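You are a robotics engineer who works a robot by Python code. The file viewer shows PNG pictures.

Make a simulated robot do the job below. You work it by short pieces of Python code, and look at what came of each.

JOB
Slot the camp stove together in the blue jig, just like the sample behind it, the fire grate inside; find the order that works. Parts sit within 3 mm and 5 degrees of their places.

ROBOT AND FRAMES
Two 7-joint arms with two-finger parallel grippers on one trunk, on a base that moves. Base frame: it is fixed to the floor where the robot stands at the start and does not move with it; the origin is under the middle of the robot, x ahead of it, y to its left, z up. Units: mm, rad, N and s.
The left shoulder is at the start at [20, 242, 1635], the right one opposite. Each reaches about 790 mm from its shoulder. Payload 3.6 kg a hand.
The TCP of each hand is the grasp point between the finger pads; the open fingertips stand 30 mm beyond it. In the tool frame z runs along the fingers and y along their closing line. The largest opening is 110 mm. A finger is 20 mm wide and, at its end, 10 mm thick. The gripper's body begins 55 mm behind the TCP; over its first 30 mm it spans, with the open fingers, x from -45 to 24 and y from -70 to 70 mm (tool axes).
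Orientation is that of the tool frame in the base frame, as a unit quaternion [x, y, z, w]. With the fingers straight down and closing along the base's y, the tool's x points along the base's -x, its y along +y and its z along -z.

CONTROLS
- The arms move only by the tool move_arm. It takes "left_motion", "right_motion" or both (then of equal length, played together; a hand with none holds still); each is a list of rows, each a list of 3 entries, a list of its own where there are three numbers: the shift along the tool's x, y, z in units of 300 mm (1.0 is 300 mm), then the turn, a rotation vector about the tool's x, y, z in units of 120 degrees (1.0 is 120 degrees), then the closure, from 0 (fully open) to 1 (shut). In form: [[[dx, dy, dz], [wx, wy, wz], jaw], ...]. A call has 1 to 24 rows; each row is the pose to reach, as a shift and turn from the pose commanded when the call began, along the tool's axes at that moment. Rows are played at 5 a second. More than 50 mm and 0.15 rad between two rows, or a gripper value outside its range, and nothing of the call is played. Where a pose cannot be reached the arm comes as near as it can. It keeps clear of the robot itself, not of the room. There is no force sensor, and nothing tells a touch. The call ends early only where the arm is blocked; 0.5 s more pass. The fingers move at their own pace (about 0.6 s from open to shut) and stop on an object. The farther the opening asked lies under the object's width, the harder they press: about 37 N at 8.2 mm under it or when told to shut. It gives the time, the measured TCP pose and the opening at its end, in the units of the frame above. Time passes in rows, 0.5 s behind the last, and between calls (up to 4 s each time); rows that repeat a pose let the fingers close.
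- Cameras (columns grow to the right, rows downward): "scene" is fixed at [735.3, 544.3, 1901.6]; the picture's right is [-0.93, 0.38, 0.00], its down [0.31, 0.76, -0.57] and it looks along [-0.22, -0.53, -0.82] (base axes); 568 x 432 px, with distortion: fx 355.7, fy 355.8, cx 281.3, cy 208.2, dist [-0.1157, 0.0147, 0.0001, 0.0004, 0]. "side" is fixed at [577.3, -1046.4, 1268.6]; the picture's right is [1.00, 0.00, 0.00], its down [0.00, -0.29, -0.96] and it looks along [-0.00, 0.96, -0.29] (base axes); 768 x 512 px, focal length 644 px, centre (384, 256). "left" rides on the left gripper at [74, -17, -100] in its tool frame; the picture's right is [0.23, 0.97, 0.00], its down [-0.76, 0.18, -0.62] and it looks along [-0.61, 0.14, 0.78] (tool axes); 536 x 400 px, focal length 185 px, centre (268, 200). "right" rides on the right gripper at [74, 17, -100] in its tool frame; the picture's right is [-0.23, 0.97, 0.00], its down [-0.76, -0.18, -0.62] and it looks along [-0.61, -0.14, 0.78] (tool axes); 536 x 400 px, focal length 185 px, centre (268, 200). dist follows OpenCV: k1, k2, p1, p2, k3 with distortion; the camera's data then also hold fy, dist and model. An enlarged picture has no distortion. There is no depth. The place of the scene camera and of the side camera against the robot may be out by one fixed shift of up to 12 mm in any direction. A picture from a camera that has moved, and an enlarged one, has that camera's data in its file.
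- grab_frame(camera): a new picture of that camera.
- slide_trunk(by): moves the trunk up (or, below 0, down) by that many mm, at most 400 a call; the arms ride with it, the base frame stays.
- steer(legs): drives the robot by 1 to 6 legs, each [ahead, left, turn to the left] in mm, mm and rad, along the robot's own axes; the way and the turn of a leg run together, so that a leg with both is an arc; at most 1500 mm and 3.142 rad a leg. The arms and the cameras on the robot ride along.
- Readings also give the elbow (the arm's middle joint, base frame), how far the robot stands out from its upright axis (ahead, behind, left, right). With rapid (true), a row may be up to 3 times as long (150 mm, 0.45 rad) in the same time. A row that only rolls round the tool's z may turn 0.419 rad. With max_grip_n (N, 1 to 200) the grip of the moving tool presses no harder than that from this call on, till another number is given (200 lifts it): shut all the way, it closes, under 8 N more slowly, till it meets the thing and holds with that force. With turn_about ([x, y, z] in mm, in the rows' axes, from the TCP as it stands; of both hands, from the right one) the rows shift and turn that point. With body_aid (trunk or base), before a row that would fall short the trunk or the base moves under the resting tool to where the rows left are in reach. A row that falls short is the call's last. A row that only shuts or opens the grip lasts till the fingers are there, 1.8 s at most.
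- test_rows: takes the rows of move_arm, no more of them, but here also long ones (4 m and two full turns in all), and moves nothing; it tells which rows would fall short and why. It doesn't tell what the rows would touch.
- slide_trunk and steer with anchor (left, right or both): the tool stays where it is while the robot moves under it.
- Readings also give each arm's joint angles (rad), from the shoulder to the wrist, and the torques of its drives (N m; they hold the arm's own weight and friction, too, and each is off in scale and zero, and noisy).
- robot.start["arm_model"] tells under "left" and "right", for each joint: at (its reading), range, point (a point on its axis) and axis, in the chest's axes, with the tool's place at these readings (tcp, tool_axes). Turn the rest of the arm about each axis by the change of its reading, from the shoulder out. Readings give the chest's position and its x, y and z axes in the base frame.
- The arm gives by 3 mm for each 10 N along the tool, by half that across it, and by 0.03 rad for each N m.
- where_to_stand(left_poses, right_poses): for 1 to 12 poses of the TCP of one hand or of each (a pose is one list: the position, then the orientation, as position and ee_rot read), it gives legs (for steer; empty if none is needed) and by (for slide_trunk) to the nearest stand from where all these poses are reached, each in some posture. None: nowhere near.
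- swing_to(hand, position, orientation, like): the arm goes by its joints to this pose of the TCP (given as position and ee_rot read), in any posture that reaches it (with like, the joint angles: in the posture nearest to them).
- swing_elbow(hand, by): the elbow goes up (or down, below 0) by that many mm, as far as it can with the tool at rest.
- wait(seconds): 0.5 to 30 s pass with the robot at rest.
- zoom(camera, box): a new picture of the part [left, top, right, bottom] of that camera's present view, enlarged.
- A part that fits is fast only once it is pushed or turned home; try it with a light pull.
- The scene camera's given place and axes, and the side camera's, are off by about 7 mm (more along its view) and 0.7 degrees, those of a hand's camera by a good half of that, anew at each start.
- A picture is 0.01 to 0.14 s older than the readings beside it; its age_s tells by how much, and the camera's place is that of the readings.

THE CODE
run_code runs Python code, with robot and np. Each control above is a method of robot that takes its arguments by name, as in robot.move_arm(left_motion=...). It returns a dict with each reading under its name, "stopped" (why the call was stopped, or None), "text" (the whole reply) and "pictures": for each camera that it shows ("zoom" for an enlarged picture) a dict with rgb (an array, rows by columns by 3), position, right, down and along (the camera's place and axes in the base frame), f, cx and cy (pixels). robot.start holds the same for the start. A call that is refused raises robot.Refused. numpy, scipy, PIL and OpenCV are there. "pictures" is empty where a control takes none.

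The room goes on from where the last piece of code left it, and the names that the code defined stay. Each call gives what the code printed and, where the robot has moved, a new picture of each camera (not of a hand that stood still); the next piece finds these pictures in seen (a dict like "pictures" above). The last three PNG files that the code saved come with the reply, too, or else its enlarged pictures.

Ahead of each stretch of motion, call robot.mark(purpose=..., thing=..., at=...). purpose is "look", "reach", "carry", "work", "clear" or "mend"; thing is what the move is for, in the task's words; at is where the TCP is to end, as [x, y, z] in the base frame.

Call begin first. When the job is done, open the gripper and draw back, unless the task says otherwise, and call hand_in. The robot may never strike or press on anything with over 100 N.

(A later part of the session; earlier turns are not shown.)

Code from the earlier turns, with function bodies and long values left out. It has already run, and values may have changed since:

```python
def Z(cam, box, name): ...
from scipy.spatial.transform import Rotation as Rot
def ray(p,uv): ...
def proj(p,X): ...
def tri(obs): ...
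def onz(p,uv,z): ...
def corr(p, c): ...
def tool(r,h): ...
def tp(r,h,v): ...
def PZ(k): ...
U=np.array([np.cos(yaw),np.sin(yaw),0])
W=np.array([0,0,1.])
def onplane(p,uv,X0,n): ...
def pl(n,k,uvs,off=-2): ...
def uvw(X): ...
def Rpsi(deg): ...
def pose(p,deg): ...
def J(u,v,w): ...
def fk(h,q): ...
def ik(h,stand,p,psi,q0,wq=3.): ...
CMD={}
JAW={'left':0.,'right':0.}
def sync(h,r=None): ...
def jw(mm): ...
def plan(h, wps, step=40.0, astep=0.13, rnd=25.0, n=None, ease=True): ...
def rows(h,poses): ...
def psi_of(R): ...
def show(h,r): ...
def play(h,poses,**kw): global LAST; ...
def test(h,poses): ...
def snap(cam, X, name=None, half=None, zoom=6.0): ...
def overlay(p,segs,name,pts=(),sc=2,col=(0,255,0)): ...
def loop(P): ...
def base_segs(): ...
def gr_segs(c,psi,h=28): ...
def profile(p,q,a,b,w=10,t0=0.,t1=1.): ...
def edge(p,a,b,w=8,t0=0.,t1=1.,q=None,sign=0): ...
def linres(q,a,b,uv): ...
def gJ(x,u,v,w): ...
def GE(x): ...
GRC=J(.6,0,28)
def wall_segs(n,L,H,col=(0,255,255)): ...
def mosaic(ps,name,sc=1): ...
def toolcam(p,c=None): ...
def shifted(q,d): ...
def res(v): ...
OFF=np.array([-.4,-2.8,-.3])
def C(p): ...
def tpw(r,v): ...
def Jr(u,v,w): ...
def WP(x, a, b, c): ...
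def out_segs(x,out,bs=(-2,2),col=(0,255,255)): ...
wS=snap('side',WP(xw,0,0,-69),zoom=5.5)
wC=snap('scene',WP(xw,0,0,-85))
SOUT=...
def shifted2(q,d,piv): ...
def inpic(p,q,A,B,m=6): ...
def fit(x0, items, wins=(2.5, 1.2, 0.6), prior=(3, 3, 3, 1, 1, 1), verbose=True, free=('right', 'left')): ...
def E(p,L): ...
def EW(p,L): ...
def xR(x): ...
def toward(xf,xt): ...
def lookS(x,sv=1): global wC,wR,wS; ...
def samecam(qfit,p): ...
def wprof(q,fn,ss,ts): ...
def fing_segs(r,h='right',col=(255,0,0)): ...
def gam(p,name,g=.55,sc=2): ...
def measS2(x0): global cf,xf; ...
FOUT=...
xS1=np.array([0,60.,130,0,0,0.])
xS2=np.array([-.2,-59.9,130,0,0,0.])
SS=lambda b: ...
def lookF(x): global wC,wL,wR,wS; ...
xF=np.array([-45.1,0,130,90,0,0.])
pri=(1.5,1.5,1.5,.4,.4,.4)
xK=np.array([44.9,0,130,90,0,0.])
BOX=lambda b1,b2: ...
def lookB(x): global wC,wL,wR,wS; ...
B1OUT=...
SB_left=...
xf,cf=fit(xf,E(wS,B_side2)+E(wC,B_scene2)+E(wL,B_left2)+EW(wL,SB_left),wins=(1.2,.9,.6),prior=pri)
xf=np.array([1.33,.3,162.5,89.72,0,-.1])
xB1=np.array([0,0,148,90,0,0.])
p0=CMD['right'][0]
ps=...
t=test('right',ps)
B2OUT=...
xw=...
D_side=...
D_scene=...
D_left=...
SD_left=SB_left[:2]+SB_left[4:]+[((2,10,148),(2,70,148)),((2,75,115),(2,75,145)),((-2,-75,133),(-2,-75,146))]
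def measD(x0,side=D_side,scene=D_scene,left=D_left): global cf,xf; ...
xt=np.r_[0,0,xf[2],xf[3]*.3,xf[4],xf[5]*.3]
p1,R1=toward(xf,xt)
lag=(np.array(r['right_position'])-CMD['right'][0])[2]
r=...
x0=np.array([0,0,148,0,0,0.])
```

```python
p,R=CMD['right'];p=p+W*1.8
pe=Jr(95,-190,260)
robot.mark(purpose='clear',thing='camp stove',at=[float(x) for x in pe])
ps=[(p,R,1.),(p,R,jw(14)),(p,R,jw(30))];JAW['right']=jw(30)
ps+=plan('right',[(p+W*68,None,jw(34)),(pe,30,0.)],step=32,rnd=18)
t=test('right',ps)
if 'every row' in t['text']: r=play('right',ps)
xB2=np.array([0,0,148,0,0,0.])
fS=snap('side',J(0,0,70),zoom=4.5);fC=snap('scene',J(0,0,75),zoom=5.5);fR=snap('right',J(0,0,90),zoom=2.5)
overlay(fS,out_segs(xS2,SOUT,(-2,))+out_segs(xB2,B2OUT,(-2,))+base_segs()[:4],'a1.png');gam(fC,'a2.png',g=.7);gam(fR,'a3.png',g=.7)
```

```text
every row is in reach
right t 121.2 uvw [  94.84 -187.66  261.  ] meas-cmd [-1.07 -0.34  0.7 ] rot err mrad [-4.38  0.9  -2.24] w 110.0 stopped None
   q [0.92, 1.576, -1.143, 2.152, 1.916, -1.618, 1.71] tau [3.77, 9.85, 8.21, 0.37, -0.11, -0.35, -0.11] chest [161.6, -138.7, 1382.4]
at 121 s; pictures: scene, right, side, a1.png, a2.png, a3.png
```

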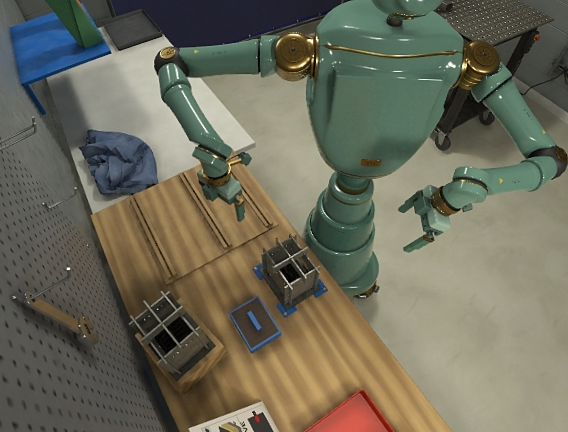

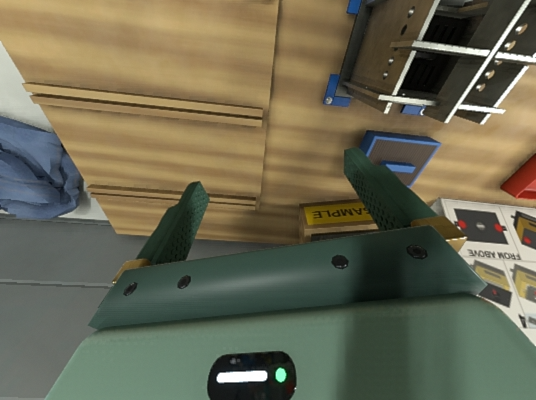

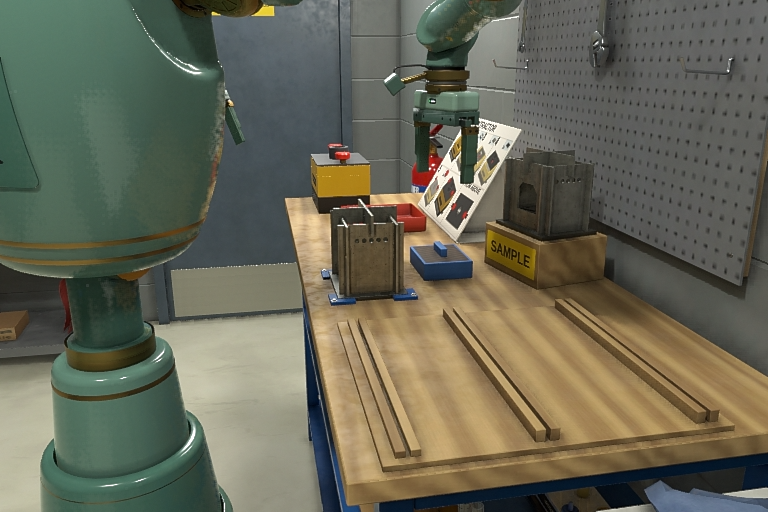

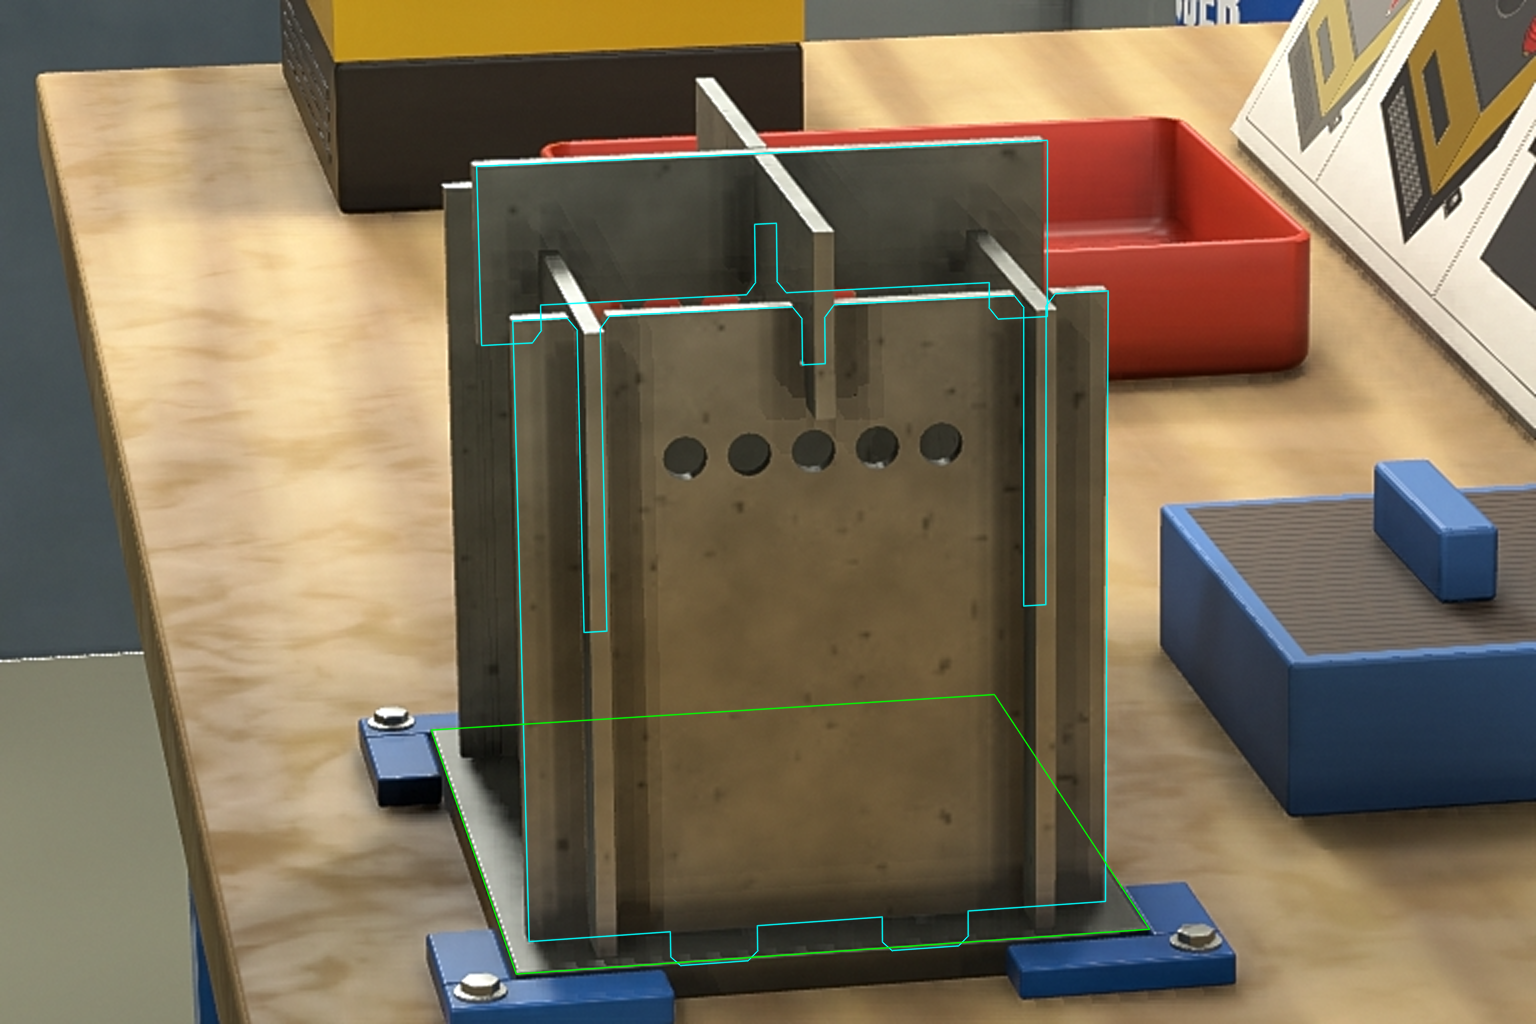

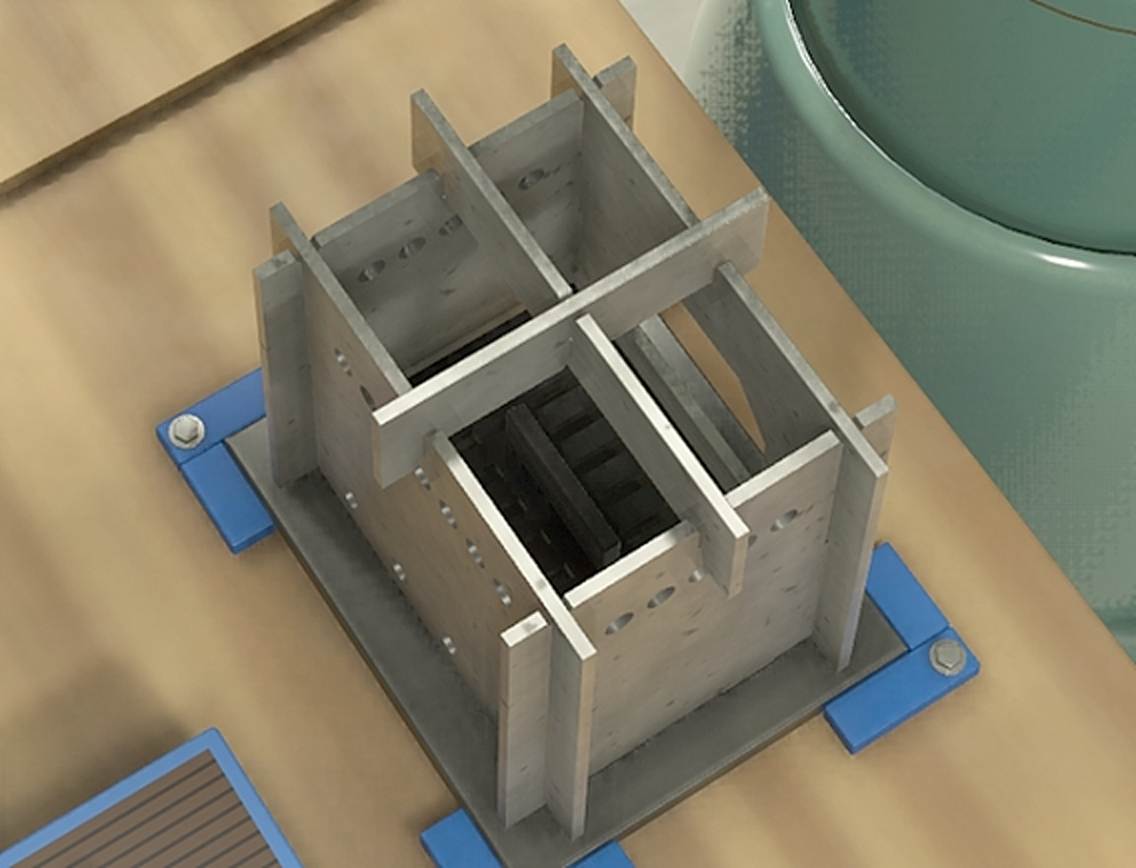

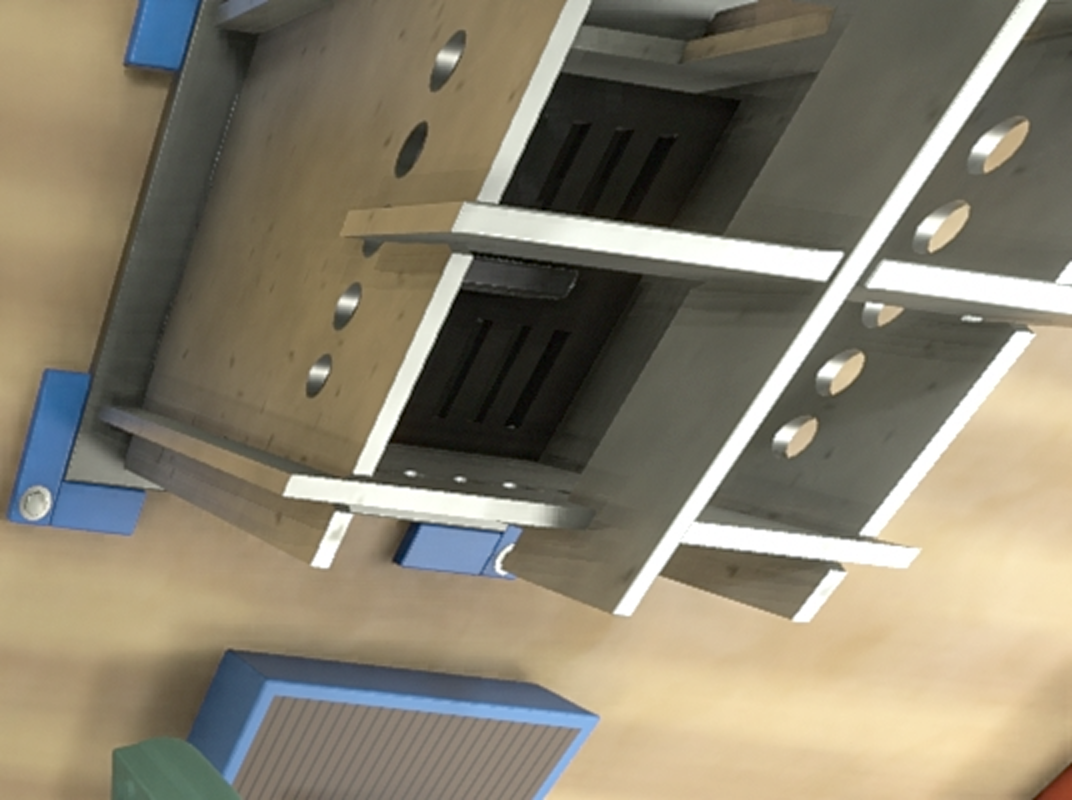

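```python
Rs=Rot.from_euler('z',12,degrees=True)
def toS(X): return J(*(Rs.apply(uvw(X))+[369.7,19.9,90]))
mine=out_segs(xS1,SOUT,(0,))+out_segs(xS2,SOUT,(0,))+out_segs(xF,FOUT,(0,))+out_segs(xK,FOUT,(0,))+out_segs(xB1,B1OUT,(0,))+out_segs(xB2,B2OUT,(0,))
grs=gr_segs(GRC,100.3)[:4]+[(a,b,(255,0,255)) for a,b in loop([J(.6,-25,28),J(.6,25,28),J(.6,25,46),J(.6,-25,46)])]
sC=snap('scene',toS(J(0,0,90)),zoom=5.5)
for p_,sg,nm in [(sC,[(toS(s[0]),toS(s[1]),s[2]) for s in mine+grs],'a1.png'),(fC,grs,'a2.png')]:
    q=dict(p_);q['rgb']=(255*(p_['rgb']/255.)**.6).astype(np.uint8);overlay(q,sg,nm)
```

```text
at 121 s; pictures: a1.png, a2.png
```

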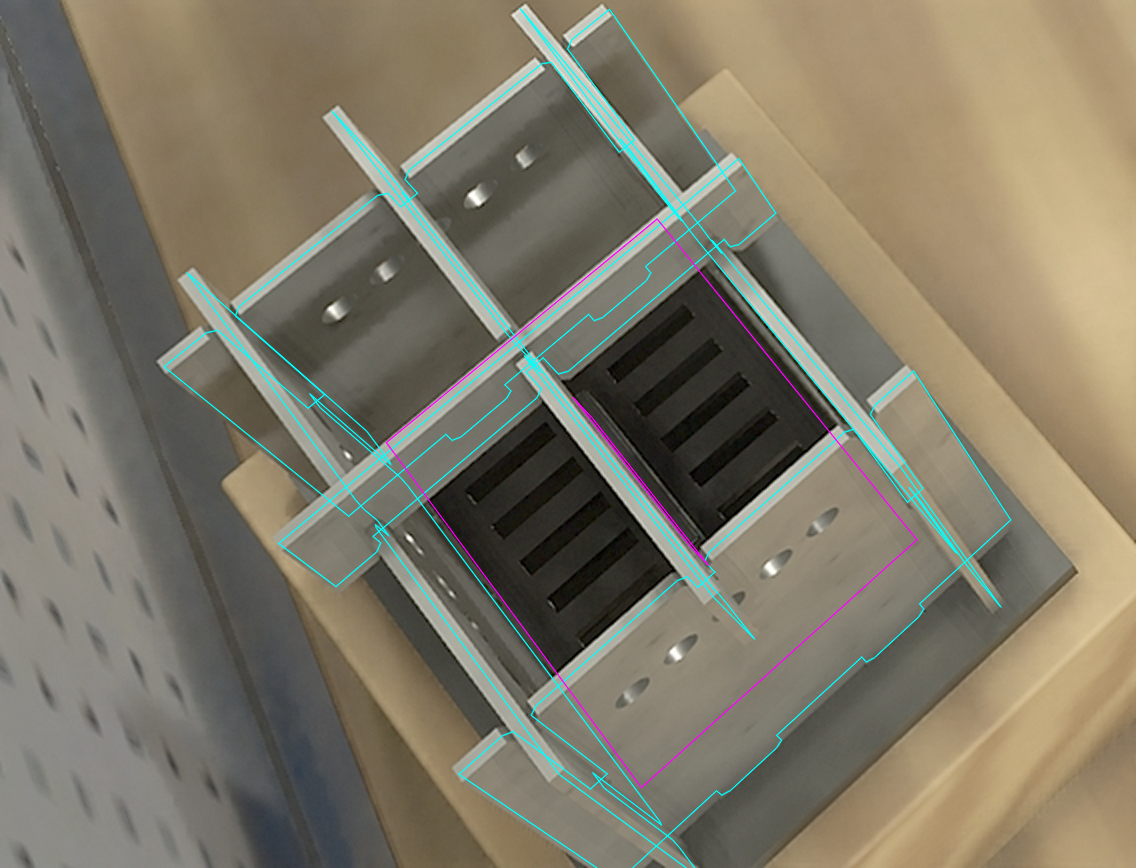

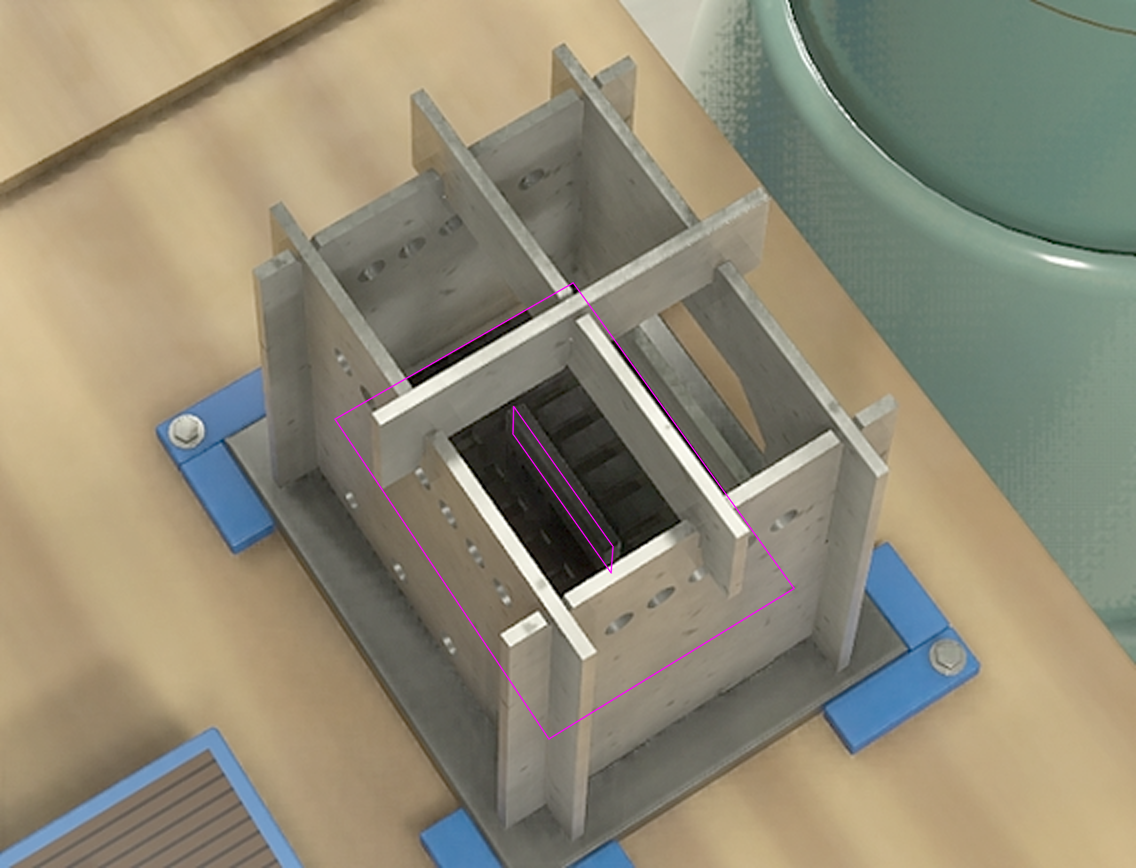

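Request:
hand_in()

```text
Handed in.
```

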